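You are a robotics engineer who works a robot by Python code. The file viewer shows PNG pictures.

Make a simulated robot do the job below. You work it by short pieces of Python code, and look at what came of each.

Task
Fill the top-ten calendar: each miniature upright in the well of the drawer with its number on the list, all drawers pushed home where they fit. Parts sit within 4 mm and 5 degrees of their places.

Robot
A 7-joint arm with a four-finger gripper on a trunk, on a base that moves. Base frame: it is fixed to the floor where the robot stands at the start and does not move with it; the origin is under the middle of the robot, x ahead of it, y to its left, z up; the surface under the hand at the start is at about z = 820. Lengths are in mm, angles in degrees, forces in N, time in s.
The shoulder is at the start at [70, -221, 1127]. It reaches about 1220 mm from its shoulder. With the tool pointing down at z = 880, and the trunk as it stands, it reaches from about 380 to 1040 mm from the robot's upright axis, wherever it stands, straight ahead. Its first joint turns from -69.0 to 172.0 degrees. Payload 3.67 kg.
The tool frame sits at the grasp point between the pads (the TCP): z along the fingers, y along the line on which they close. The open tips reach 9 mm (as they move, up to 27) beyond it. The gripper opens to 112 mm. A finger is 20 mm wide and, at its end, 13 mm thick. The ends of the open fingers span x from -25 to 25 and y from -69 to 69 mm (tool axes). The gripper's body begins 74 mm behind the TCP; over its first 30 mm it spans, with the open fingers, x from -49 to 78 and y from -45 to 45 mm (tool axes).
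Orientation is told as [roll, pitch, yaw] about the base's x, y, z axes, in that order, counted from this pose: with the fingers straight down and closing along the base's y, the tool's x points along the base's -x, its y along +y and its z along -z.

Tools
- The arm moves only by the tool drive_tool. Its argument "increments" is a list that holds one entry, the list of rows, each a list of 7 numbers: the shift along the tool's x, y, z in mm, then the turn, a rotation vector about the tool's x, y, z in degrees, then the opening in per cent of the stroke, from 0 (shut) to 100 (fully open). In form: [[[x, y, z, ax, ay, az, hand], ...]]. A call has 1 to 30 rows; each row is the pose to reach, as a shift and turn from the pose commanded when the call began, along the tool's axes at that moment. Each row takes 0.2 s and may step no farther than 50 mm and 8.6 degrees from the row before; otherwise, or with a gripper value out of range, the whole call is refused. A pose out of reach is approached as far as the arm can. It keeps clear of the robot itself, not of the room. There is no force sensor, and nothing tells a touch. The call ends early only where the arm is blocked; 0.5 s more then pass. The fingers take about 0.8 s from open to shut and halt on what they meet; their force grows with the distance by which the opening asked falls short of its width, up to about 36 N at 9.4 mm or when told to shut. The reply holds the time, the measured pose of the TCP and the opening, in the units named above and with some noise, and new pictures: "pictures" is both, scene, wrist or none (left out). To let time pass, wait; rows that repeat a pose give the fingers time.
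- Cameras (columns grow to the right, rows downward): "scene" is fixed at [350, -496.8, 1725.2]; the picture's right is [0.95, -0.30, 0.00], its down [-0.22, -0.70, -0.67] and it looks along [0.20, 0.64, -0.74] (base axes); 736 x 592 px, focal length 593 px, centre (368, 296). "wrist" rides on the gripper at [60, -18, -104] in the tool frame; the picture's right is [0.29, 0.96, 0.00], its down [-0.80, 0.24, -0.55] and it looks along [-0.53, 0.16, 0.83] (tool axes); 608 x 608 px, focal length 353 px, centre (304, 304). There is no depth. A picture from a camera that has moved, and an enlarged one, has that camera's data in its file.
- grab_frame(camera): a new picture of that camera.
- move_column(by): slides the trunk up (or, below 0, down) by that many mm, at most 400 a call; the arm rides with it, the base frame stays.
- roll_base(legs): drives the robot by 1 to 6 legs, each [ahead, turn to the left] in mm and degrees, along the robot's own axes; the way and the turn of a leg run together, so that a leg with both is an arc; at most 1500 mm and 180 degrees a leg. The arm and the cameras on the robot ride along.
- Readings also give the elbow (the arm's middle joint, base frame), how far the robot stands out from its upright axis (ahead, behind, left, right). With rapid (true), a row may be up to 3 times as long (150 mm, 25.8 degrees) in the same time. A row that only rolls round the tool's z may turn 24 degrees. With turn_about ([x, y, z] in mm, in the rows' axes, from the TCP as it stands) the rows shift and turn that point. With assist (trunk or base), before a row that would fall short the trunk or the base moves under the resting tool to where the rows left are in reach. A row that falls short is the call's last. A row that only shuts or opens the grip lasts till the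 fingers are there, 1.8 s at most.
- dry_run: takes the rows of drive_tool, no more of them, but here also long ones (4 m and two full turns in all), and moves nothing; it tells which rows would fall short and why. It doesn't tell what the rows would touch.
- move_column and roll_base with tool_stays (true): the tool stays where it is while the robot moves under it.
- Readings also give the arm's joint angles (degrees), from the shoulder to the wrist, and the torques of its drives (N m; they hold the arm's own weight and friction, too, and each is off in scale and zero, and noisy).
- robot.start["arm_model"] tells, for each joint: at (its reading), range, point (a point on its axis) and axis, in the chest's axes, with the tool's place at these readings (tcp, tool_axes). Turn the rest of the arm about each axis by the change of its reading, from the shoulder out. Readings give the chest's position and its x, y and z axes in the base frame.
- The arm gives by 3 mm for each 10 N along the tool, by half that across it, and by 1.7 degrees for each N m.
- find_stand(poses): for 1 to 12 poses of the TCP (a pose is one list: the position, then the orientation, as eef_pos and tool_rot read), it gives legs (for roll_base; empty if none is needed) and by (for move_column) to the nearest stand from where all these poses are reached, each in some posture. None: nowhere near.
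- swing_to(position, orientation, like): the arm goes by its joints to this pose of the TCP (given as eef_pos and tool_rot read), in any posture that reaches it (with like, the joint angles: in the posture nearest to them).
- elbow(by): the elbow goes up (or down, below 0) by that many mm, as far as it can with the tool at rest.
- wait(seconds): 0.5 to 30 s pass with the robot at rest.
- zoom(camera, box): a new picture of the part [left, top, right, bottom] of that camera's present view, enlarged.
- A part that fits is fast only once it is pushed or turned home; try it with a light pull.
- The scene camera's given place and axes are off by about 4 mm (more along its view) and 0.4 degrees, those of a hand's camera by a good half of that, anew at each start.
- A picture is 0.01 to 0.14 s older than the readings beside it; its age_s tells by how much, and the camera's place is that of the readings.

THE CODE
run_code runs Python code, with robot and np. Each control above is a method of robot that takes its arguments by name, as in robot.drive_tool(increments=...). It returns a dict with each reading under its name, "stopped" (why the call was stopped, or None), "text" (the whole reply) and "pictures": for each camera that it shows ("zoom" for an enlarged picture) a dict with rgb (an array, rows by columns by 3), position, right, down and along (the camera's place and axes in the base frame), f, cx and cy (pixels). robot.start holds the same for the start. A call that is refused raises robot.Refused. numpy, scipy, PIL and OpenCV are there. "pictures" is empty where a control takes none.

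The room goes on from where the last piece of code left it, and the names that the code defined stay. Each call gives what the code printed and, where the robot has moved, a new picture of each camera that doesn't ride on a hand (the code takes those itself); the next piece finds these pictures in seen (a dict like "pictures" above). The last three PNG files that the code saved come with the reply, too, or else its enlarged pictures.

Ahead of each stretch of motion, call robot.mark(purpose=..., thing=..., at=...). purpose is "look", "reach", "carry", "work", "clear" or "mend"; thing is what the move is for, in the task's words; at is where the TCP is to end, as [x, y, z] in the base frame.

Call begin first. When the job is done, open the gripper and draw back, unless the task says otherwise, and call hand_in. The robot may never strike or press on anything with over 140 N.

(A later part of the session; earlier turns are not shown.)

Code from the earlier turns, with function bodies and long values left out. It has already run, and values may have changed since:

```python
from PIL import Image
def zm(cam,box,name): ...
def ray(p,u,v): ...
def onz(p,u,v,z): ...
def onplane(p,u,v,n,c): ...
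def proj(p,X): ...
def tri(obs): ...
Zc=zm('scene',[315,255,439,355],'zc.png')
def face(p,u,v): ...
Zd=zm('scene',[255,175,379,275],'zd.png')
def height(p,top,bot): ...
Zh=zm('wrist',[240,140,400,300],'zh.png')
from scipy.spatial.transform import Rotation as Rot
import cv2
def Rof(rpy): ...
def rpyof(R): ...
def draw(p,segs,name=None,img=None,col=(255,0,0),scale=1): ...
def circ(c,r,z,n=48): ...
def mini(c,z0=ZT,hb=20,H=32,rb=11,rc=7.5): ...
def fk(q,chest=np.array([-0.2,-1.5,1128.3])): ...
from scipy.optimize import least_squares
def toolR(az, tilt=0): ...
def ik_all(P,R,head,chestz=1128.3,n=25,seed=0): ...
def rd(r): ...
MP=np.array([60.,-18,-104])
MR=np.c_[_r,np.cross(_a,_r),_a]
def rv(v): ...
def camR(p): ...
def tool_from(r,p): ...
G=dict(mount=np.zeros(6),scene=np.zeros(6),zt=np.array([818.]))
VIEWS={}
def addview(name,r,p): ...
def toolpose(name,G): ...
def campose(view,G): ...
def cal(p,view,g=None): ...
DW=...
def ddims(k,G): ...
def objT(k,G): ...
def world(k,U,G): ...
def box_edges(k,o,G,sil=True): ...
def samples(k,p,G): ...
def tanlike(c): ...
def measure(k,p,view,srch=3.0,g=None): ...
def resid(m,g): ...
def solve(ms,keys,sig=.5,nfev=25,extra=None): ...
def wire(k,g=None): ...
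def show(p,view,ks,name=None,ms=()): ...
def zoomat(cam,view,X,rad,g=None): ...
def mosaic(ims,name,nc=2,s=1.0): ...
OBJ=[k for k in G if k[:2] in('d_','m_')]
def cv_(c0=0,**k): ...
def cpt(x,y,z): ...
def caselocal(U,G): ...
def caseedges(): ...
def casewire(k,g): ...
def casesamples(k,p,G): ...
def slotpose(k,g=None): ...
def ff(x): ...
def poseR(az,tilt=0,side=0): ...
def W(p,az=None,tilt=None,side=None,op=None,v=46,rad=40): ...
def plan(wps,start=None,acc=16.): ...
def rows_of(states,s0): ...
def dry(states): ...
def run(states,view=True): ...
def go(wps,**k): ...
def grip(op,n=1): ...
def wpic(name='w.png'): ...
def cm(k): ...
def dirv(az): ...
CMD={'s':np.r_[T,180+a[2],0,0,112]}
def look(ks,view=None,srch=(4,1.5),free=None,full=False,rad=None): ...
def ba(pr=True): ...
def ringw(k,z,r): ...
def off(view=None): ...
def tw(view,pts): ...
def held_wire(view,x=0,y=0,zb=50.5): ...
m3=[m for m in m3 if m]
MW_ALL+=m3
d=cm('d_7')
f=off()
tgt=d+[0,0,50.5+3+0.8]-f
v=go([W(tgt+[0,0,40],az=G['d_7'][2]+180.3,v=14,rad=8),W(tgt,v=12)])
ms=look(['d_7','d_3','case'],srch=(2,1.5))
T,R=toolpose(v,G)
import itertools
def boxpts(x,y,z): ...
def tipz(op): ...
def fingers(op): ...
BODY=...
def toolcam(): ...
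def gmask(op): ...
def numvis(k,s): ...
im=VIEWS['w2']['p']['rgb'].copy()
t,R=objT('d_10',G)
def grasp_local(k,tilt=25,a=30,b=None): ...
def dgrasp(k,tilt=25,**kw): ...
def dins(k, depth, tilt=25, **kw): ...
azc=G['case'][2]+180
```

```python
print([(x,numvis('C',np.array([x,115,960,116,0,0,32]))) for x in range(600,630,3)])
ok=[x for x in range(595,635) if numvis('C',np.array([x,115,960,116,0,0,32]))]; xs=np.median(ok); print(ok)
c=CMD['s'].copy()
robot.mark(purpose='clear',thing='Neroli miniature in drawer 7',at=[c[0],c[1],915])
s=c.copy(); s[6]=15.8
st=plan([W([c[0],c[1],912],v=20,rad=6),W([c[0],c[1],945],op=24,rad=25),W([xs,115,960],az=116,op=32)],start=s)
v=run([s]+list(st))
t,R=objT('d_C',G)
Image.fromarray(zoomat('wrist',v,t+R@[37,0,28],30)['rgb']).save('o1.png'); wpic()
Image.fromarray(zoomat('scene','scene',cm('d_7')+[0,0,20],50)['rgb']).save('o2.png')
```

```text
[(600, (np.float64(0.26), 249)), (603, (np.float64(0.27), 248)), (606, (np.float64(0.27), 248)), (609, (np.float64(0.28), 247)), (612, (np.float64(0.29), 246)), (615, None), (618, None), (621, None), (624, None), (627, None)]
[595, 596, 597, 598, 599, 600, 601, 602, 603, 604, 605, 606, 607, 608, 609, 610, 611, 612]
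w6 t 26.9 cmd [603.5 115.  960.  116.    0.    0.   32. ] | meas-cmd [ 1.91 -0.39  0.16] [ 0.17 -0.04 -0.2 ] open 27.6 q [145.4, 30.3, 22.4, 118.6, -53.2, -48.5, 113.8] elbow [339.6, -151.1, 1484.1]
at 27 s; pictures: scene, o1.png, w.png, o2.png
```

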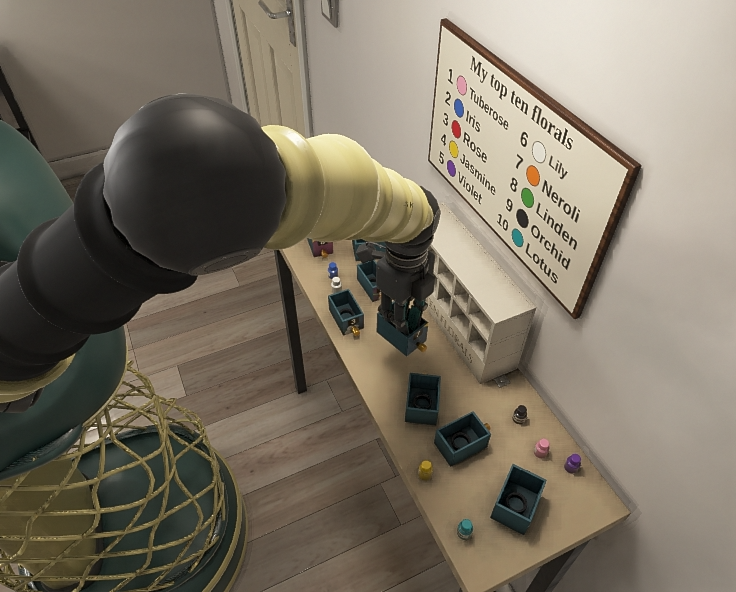

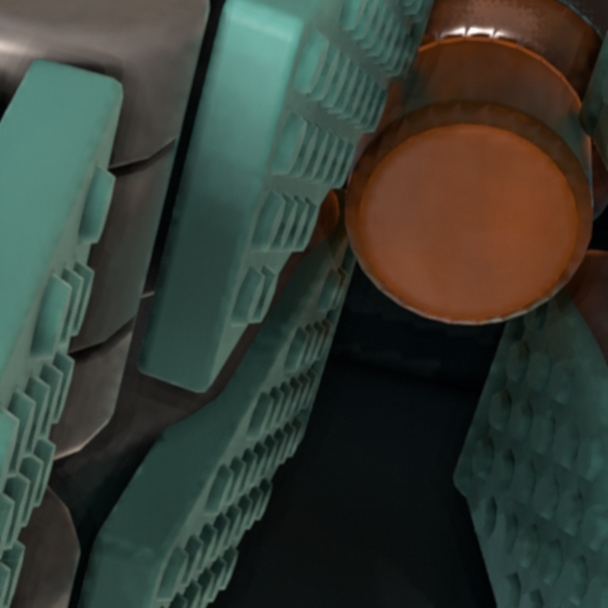

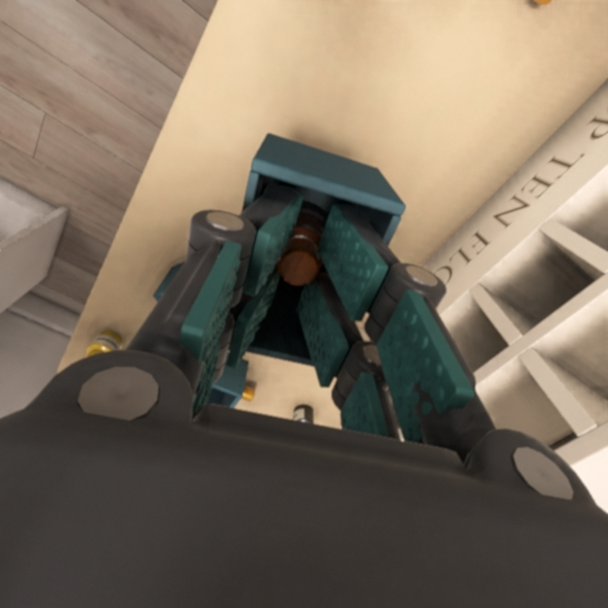

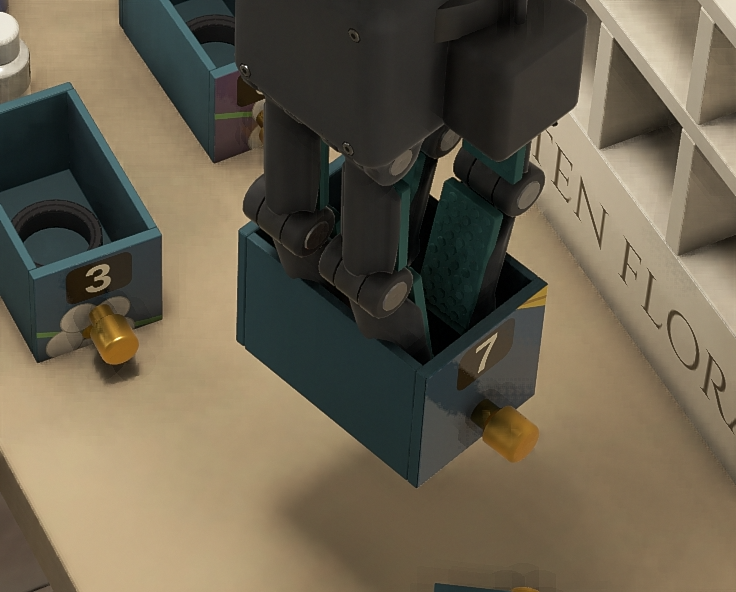

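```python
T,R=toolpose(v,G)
G['d_7@h']=np.r_[T+[0,0,-54],-64,0,0]
pw=zm('wrist',[200,110,430,390],'o3.png'); ps=zoomat('scene','scene',T+[0,0,-25],60)
for s_ in (5,2,1):
    ms=[measure('d_7@h',pw,v,s_),measure('d_7@h',ps,'scene',s_)]; solve(ms,['d_7@h'])
print(G['d_7@h'],R.T@(G['d_7@h'][:3]-T),[len(m['x']) for m in ms])
mosaic([show(pw,v,['d_7@h'],ms=ms[:1]),show(ps,'scene',['d_7@h'],ms=ms[1:])],'o1.png')
print(np.array(rows_of([s]+list(st),c))[:,[2,6]].T)
pw2=zm('wrist',[250,180,370,300],'o2.png')
```

```text
[605.59 114.41 907.28 -63.78   0.36   1.25] [-0.39 -0.02 52.88] [28, 24]
[[  0.    -8.68 -26.83 -48.72 -74.34 -80.73 -84.69 -86.24]
 [ 14.11  14.11  14.11  16.43  22.9   25.95  27.84  28.57]]
at 27 s; pictures: o3.png, o1.png, o2.png
```

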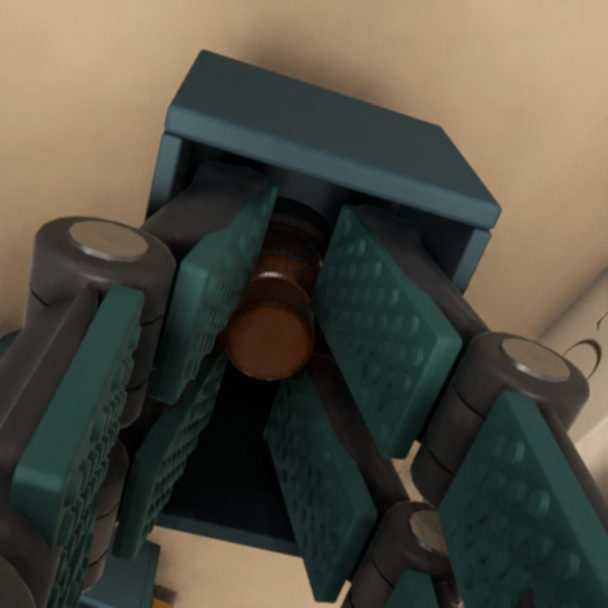

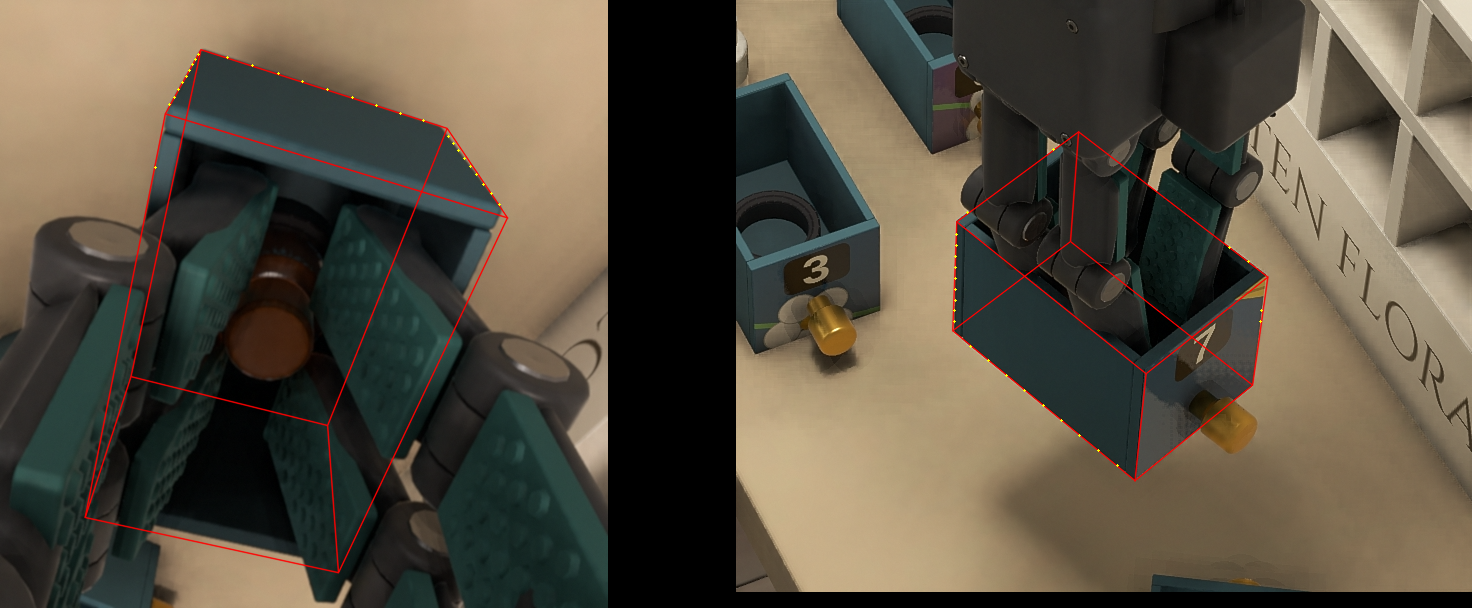

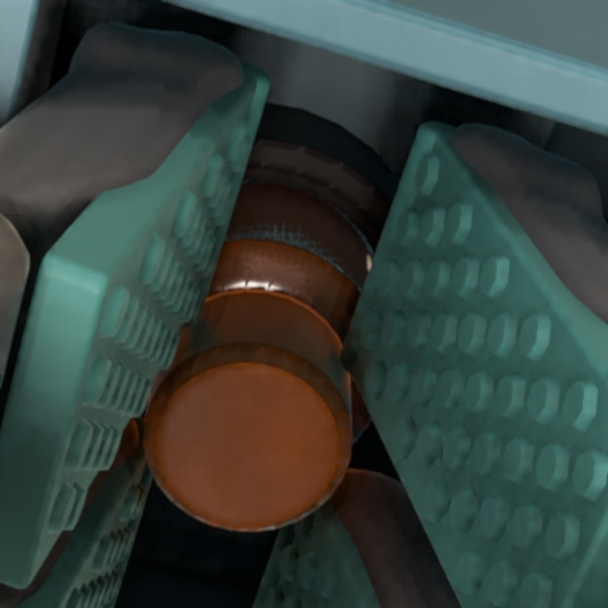

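```python
Image.fromarray(ps['rgb']).save('o2.png')
a=cal(pw,v);b=cal(ps,'scene')
obs=[(a,[-.5,-.5,1],(165,113)),(a,[-.5,.5,1],(504,213)),(a,[-.5,-.5,0],(204,48)),(a,[-.5,.5,0],(441,124)),(b,[.5,-.5,0],(400,481)),(b,[-.5,-.5,0],(218,331)),(b,[-.5,-.5,1],(220,223)),(b,[.5,.5,1],(532,280))]
def ff(x):
    g=dict(G);g['d_7@h']=x; return np.concatenate([(proj(c,world('d_7@h',np.array([u]),g))[0]-q)*np.linalg.norm(c['position']-T)/c['f'] for c,u,q in obs])
s_=least_squares(ff,G['d_7@h']); G['d_7@h']=s_.x; print(s_.x,s_.fun,R.T@(s_.x[:3]-T))
a2=cal(pw2,v)
for qw in [(270,78),(421,123),(343,358)]:
    o,d=ray(a2,*qw); o=R.T@(o-T);d=R.T@d; print(o+d*(26.3-o[2])/d[2])
t,Rd=objT('d_7@h',G)
def dl(r,z): return circ([0,0],r,z)@Rd.T+t
im=draw(a2,[dl(16,13),dl(13.5,13),dl(10.9,22.5),dl(7.9,35.4)])
mosaic([im,show(pw,v,['d_7@h'])],'o1.png')
```

```text
[605.55 114.65 906.36 -63.5    0.34   1.43] [ 0.04 -0.03  0.33  0.25 -0.52  0.05  0.9   0.23 -0.24  0.33 -0.5   0.4
  0.17  0.28 -0.07 -0.39] [-0.16  0.04 53.8 ]
[24.01 -6.17 26.3 ]
[24.06  5.53 26.3 ]
[ 4.26  5.89 26.3 ]
at 27 s; pictures: o2.png, o1.png
```

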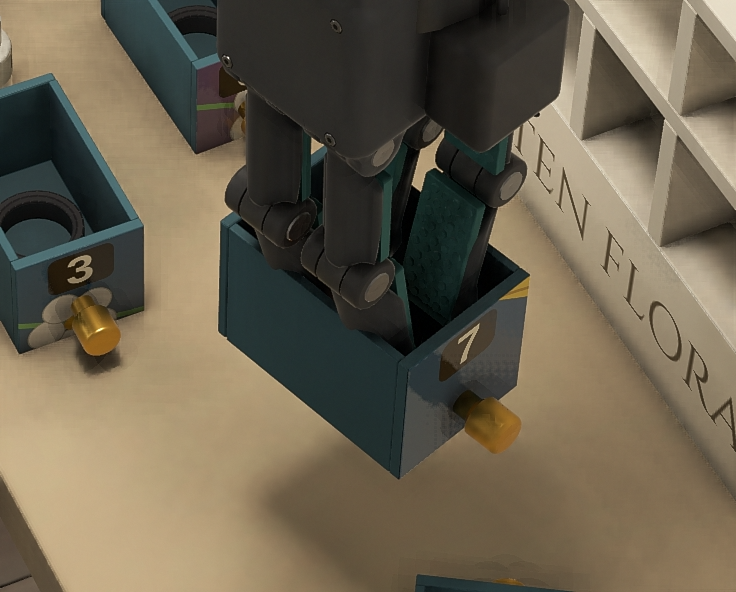

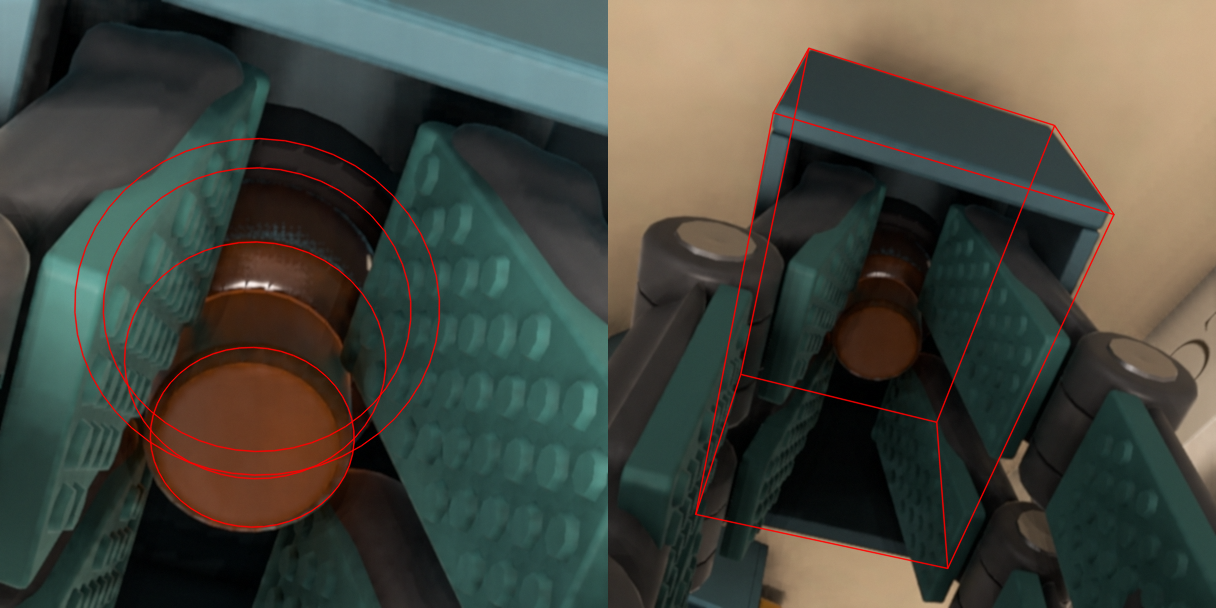

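```python
def rows_of(states,s0):
    Rc=poseR(*s0[3:6])
    return [[*[round(float(x),3) for x in Rc.T@(s[:3]-s0[:3])],*[round(float(x),4) for x in np.degrees(Rot.from_matrix(Rc.T@poseR(*s[3:6])).as_rotvec())],round(float(np.clip(s[6]/1.12,0,100)),2)] for s in states]
robot.mark(purpose='mend',thing='drawer 7, set back on the table',at=[610,175,873.5])
v=go([W([609,174,935],az=90,v=30,rad=25),W([609,174,890],v=20,rad=8),W([609,174,873.5],v=8)])
v=grip(14.2)
Image.fromarray(zoomat('scene','scene',[610,175,850],60)['rgb']).save('o2.png')
pw=zm('wrist',[200,110,430,390],'o1.png')
```

```text
w7 t 29.3 cmd [609.  174.  873.5  90.    0.    0.   32. ] | meas-cmd [-0.36  0.8   0.92] [-0.11  0.28  0.03] open 27.6 q [138.2, 17.2, 19.4, 117.3, -48.6, -35.1, 141.2] elbow [403.9, -36.8, 1478.4]
w8 t 34.5 cmd [609.  174.  873.5  90.    0.    0.   14.2] | meas-cmd [-0.55  0.91  0.77] [-0.06  0.22 -0.18] open 12.7 q [138.2, 17.1, 19.3, 117.3, -48.4, -34.9, 141.4] elbow [402.9, -37.1, 1477.3]
at 35 s; pictures: scene, o2.png, o1.png
```

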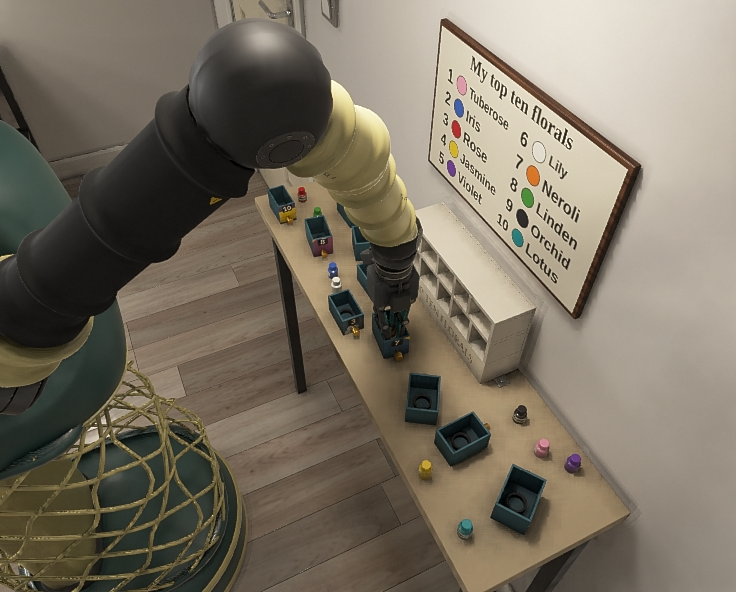

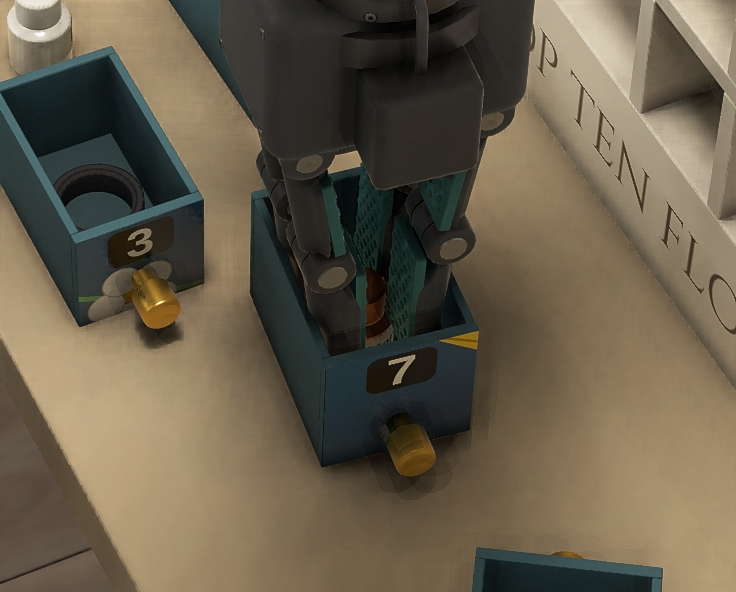

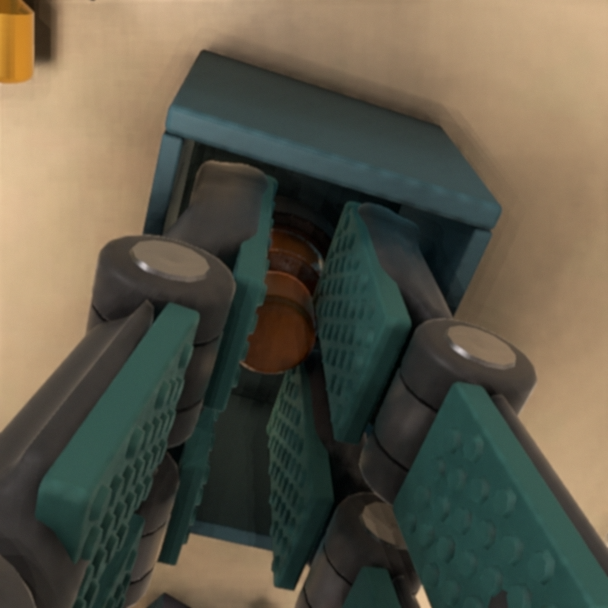

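```python
print(CMD['r']['text'])
pw2=zm('wrist',[250,180,370,300],'o1.png')
ps=robot.zoom(camera='scene',box=[365,305,425,353])['pictures']['zoom']; Image.fromarray(ps['rgb']).save('o2.png')
pw3=zm('wrist',[230,280,370,420],'o3.png')
```

```text
t: 34.5
eef_pos: [608.2, 174.4, 875.0]
tool_rot: [-0.2, -0.1, -90.2]
gripper_width: 12.7
joint angles: [138.2, 17.1, 19.3, 117.3, -48.4, -34.9, 141.4]
joint torques: [35.45, -5.39, 7.39, -6.29, 0.0, -0.06, -0.04]
elbow: [402.9, -37.1, 1477.3]
joints allow a turn about the tool's z of: [90.0, -330.0]
trunk travel left (down, up): [-575.0, 265.0]
robot x, y, heading: [-51.8, 289.7, 4.3]
stands out: [720.0, 280.0, 300.0, 446.0]
chest position: [-53.9, 289.4, 1126.6]
chest axes: [[0.9968, 0.0796, -0.0002], [-0.0796, 0.9968, 0.0003], [0.0002, -0.0003, 1.0]]
at 35 s; pictures: o1.png, o2.png, o3.png
```

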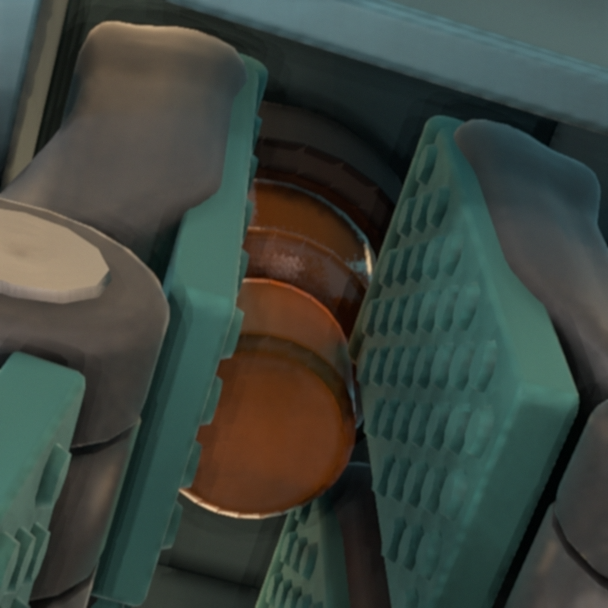

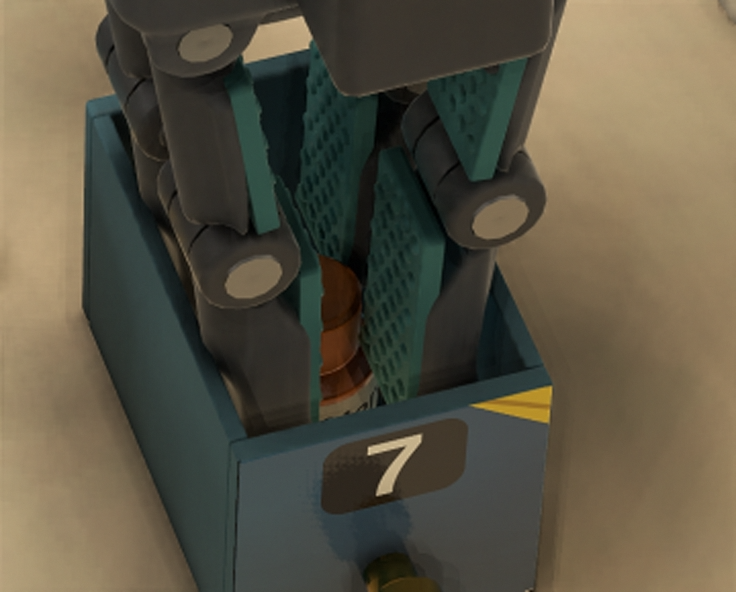

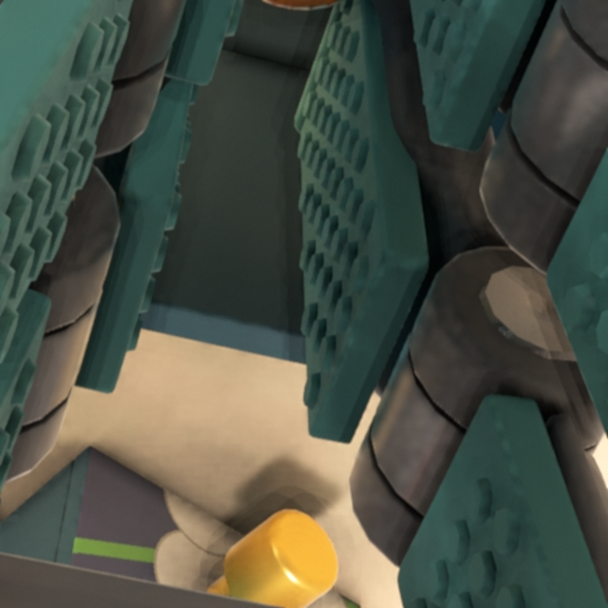

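```python
v=grip(15.5)
print(CMD['r']['text'])
pw2=zm('wrist',[250,180,370,300],'o1.png')
ps=robot.zoom(camera='scene',box=[365,305,425,353])['pictures']['zoom']; Image.fromarray(ps['rgb']).save('o2.png')
```

```text
w9 t 35.3 cmd [609.  174.  873.5  90.    0.    0.   15.5] | meas-cmd [-0.15  1.07  0.82] [-0.05  0.15 -0.17] open 13.3 q [138.2, 17.1, 19.3, 117.3, -48.4, -34.9, 141.4] elbow [402.9, -37.1, 1477.3]
t: 35.3
eef_pos: [608.6, 174.6, 875.1]
tool_rot: [-0.1, -0.1, -90.2]
gripper_width: 13.3
joint angles: [138.2, 17.1, 19.3, 117.3, -48.4, -34.9, 141.4]
joint torques: [35.72, -5.55, 6.35, -5.82, -0.13, -0.02, 0.0]
elbow: [402.9, -37.1, 1477.3]
joints allow a turn about the tool's z of: [90.0, -330.0]
trunk travel left (down, up): [-575.0, 265.0]
robot x, y, heading: [-51.8, 289.7, 4.3]
stands out: [720.0, 280.0, 300.0, 446.0]
chest position: [-54.0, 289.4, 1126.6]
chest axes: [[0.9968, 0.0797, -0.0001], [-0.0797, 0.9968, 0.0003], [0.0002, -0.0003, 1.0]]
at 35 s; pictures: scene, o1.png, o2.png
```

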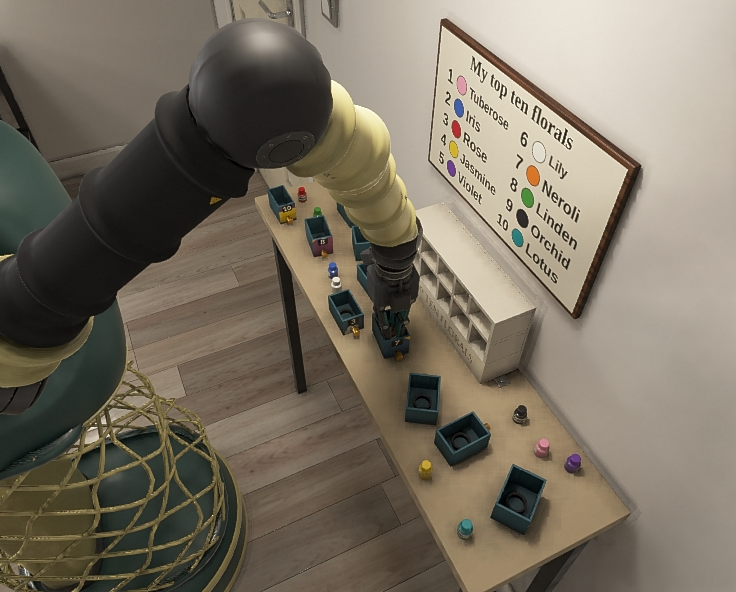

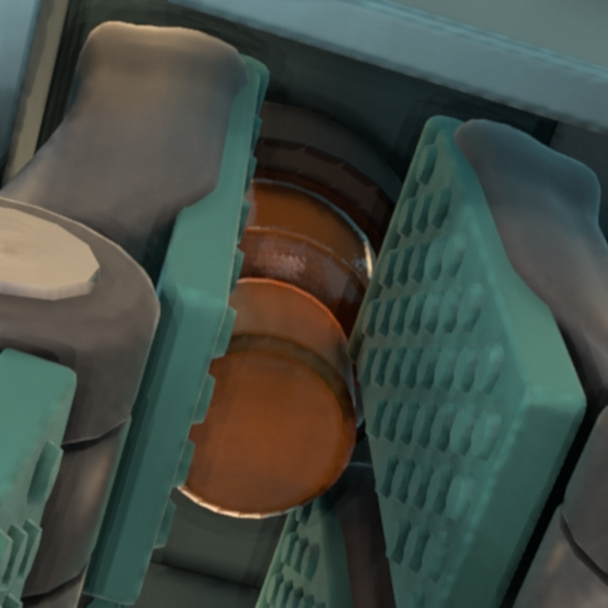

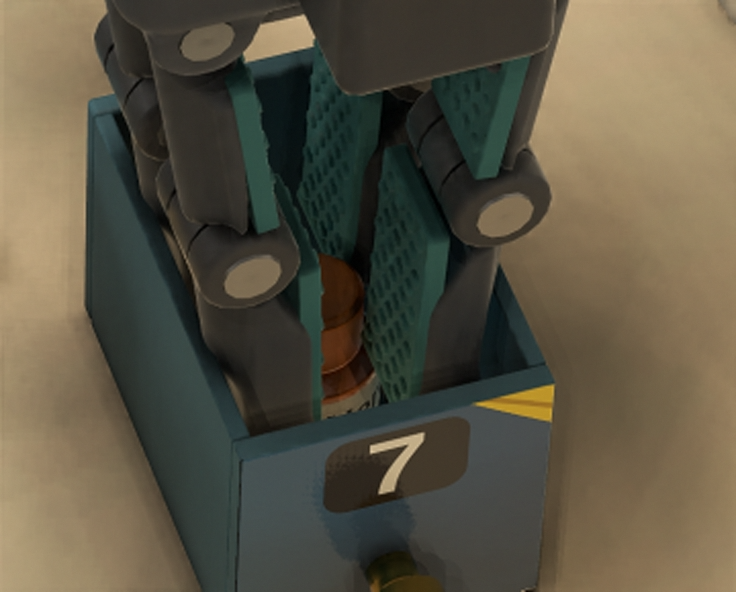

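```python
c=CMD['s'].copy()
s0=c.copy();s0[6]=10.0
s1=s0.copy();s1[2]+=3.5
s2=s0.copy();s2[2]+=7
v=run([s0,s1,s2])
psA=robot.zoom(camera='scene',box=[365,305,435,362])['pictures']['zoom']
v=grip(14.2)
pw2=zm('wrist',[250,180,370,300],'o1.png')
psB=robot.zoom(camera='scene',box=[365,305,435,362])['pictures']['zoom']; mosaic([psA['rgb'],psB['rgb']],'o2.png')
```

```text
w10 t 36.6 cmd [609.  174.  880.5  90.    0.    0.   10. ] | meas-cmd [0.32 1.16 0.96] [ 0.07  0.17 -0.15] open 12.0 q [138.8, 17.4, 19.5, 117.2, -47.8, -35.7, 140.9] elbow [400.2, -41.2, 1481.9]
w11 t 37.2 cmd [609.  174.  880.5  90.    0.    0.   14.2] | meas-cmd [-0.22  0.16  0.79] [-0.01  0.18 -0.18] open 14.3 q [138.9, 17.4, 19.4, 117.3, -47.8, -35.6, 140.9] elbow [401.5, -38.3, 1482.1]
at 37 s; pictures: scene, o1.png, o2.png
```

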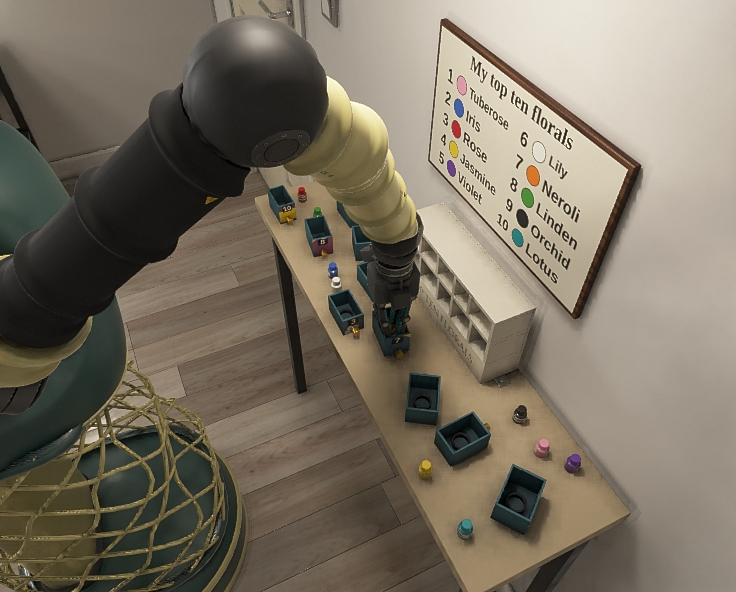

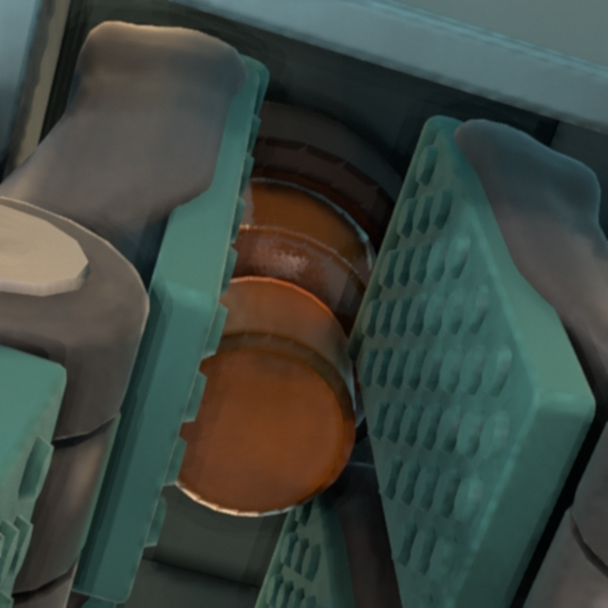

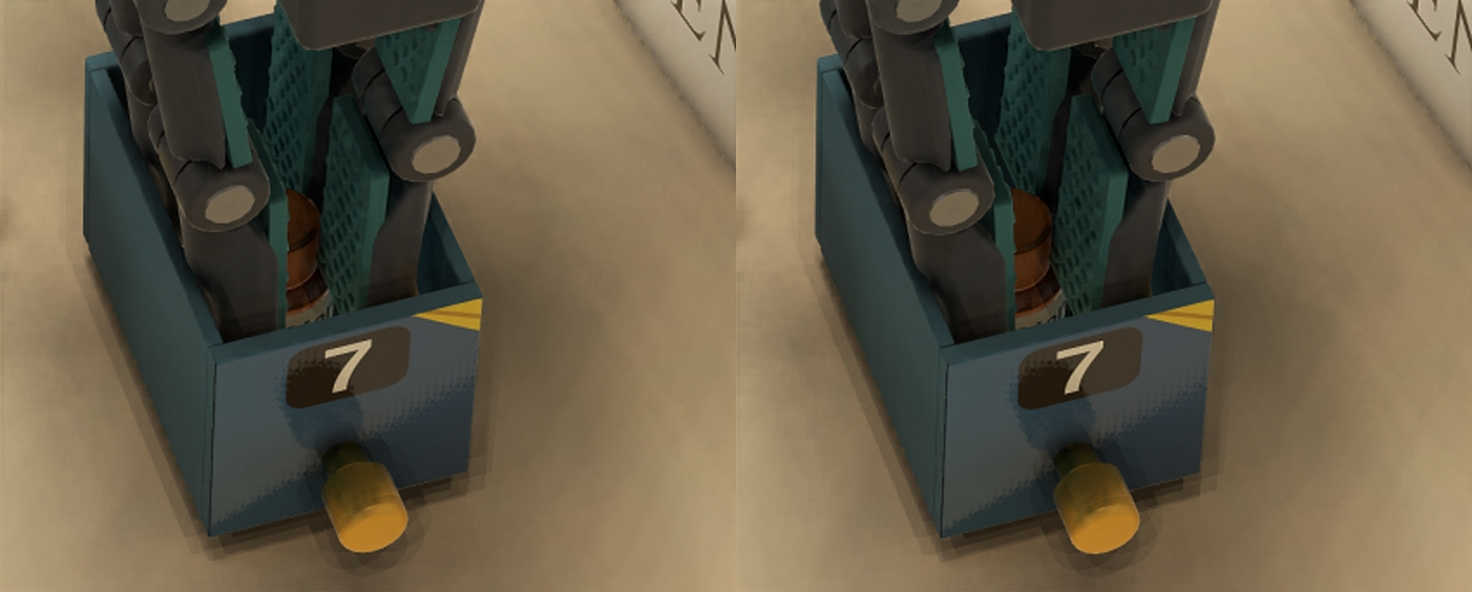

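```python
c=CMD['s'].copy()
s1=c.copy();s1[2]-=4
s2=c.copy();s2[2]-=7
s3=s2.copy();s3[6]=0
v=run([s1,s2,s2,s3])
psA=robot.zoom(camera='scene',box=[365,305,435,362])['pictures']['zoom']
s4=s3.copy();s4[2]+=3.5;s5=s3.copy();s5[2]+=7
v=run([s4,s5])
pw2=zm('wrist',[250,180,370,300],'o1.png')
psB=robot.zoom(camera='scene',box=[365,305,435,362])['pictures']['zoom']; mosaic([psA['rgb'],psB['rgb']],'o2.png')
```

```text
w12 t 38.7 cmd [609.  174.  873.5  90.    0.    0.    0. ] | meas-cmd [-0.17  0.47  0.74] [ 0.01  0.   -0.06] open 12.1 q [138.3, 16.8, 19.0, 117.3, -48.0, -34.5, 141.0] elbow [404.3, -34.7, 1476.3]
w13 t 39.6 cmd [609.  174.  880.5  90.    0.    0.    0. ] | meas-cmd [ 0.12 -0.32 -1.07] [-0.02  0.   -0.12] open 12.1 q [138.7, 17.4, 19.4, 117.3, -48.3, -35.4, 141.2] elbow [398.7, -37.5, 1481.2]
at 40 s; pictures: scene, o1.png, o2.png
```

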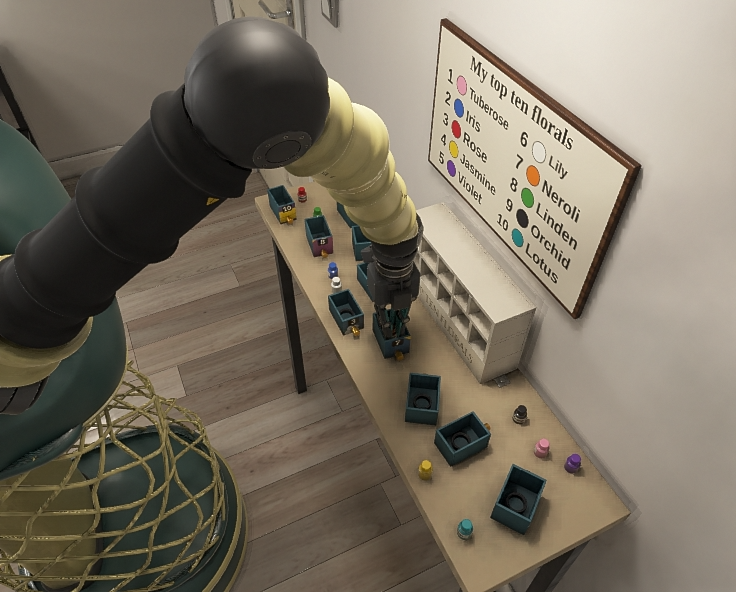

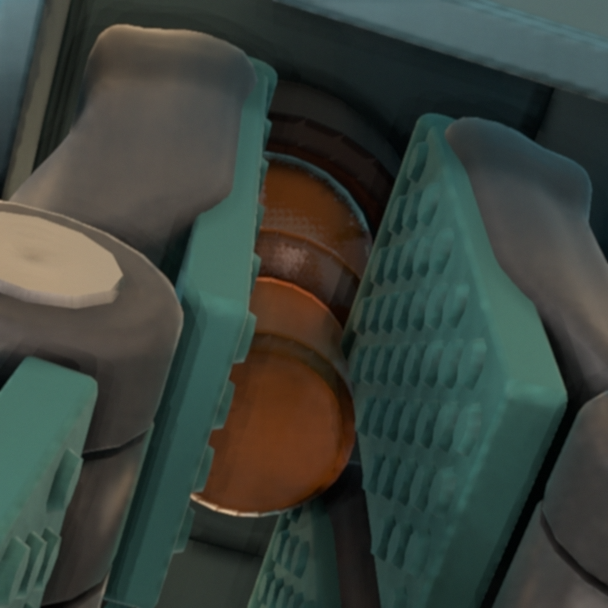

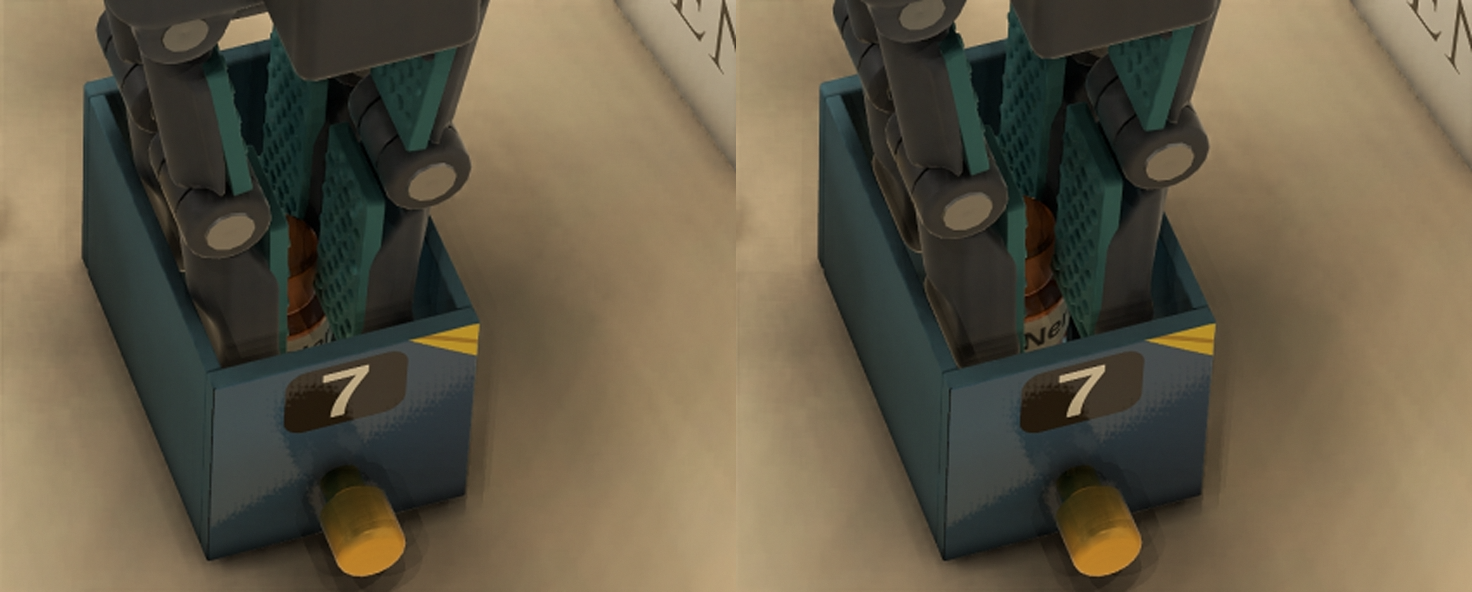

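```python
v=grip(14.2)
pw2=zm('wrist',[250,180,370,300],'o1.png')
psA=psB
psB=robot.zoom(camera='scene',box=[365,305,435,362])['pictures']['zoom']; mosaic([psA['rgb'],psB['rgb']],'o2.png')
```

```text
w14 t 40.2 cmd [609.  174.  880.5  90.    0.    0.   14.2] | meas-cmd [ 0.04 -0.06 -0.86] [ 0.    0.02 -0.08] open 14.0 q [138.7, 17.4, 19.4, 117.4, -48.3, -35.3, 141.2] elbow [398.4, -40.7, 1477.1]
at 40 s; pictures: scene, o1.png, o2.png
```

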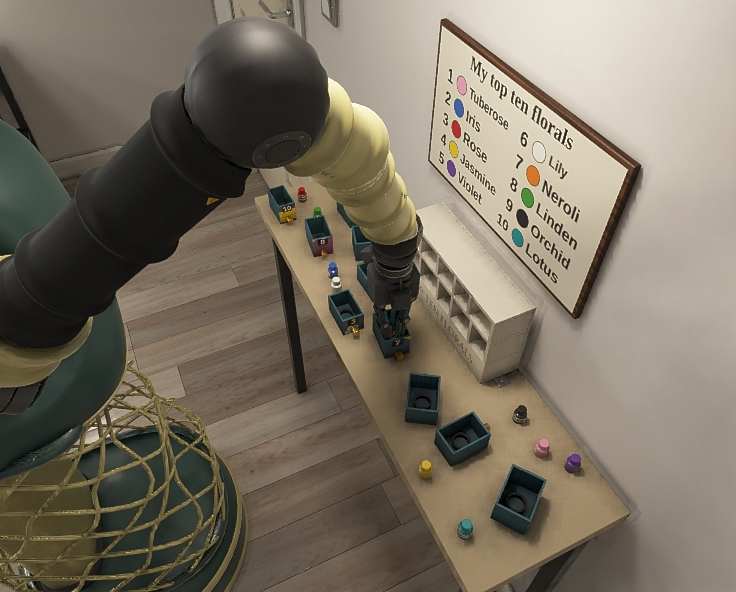

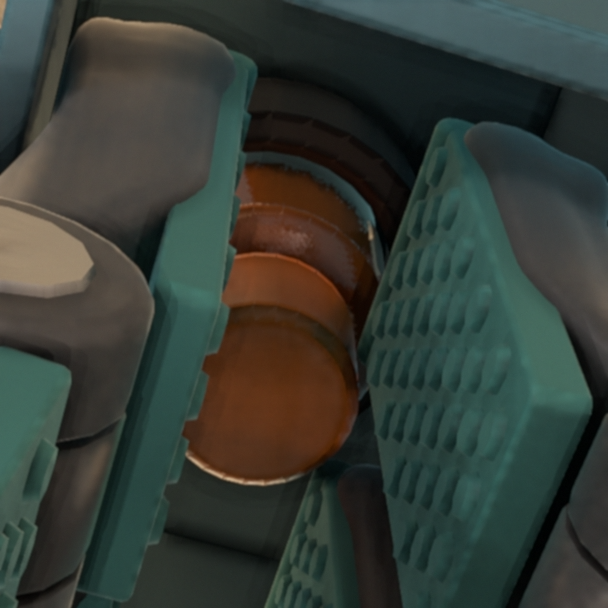

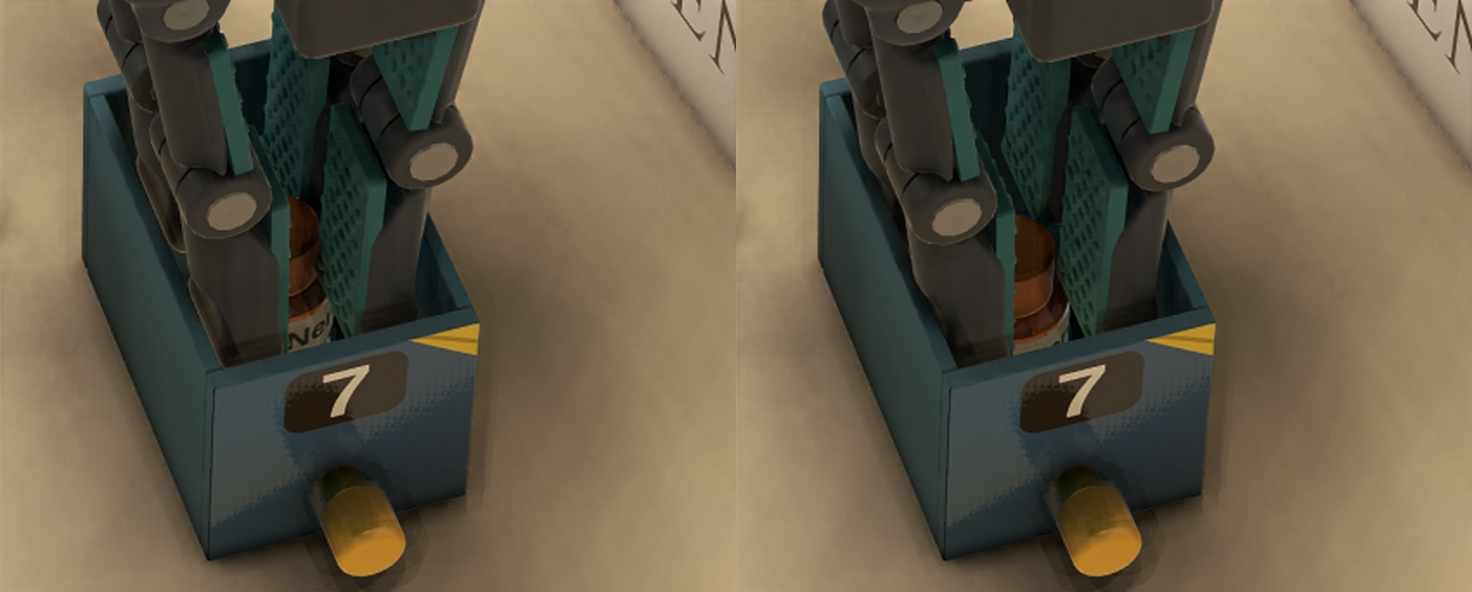

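```python
c=CMD['s'].copy()
for y in (174,160,145):
    for z in (935,960): print(y,z,[ (az,numvis('C',np.array([609,y,z,az,0,0,14.2]))) for az in (90,95,100)])
robot.mark(purpose='clear',thing='Neroli miniature in drawer 7',at=[c[0],c[1],945])
v=go([W([c[0],c[1],900],v=10,rad=5),W([c[0],c[1],945],v=30)])
wpic()
Image.fromarray(zoomat('scene','scene',[610,175,850],60)['rgb']).save('o2.png')
t,R=objT('d_C',G)
Image.fromarray(zoomat('wrist',v,t+R@[37,0,28],30)['rgb']).save('o1.png')
```

```text
174 935 [(90, (np.float64(0.55), 263)), (95, None), (100, None)]
174 960 [(90, (np.float64(0.52), 281)), (95, None), (100, None)]
160 935 [(90, (np.float64(0.52), 254)), (95, (np.float64(0.51), 253)), (100, None)]
160 960 [(90, (np.float64(0.49), 273)), (95, None), (100, None)]
145 935 [(90, None), (95, (np.float64(0.47), 244)), (100, None)]
145 960 [(90, None), (95, None), (100, None)]
w15 t 41.6 cmd [609.  174.  945.   90.    0.    0.   14.2] | meas-cmd [0.24 0.35 0.2 ] [ 0.06 -0.1  -0.1 ] open 14.0 q [144.0, 19.9, 21.7, 117.2, -45.1, -42.0, 138.8] elbow [362.2, -61.4, 1511.1]
at 42 s; pictures: scene, w.png, o2.png, o1.png
```

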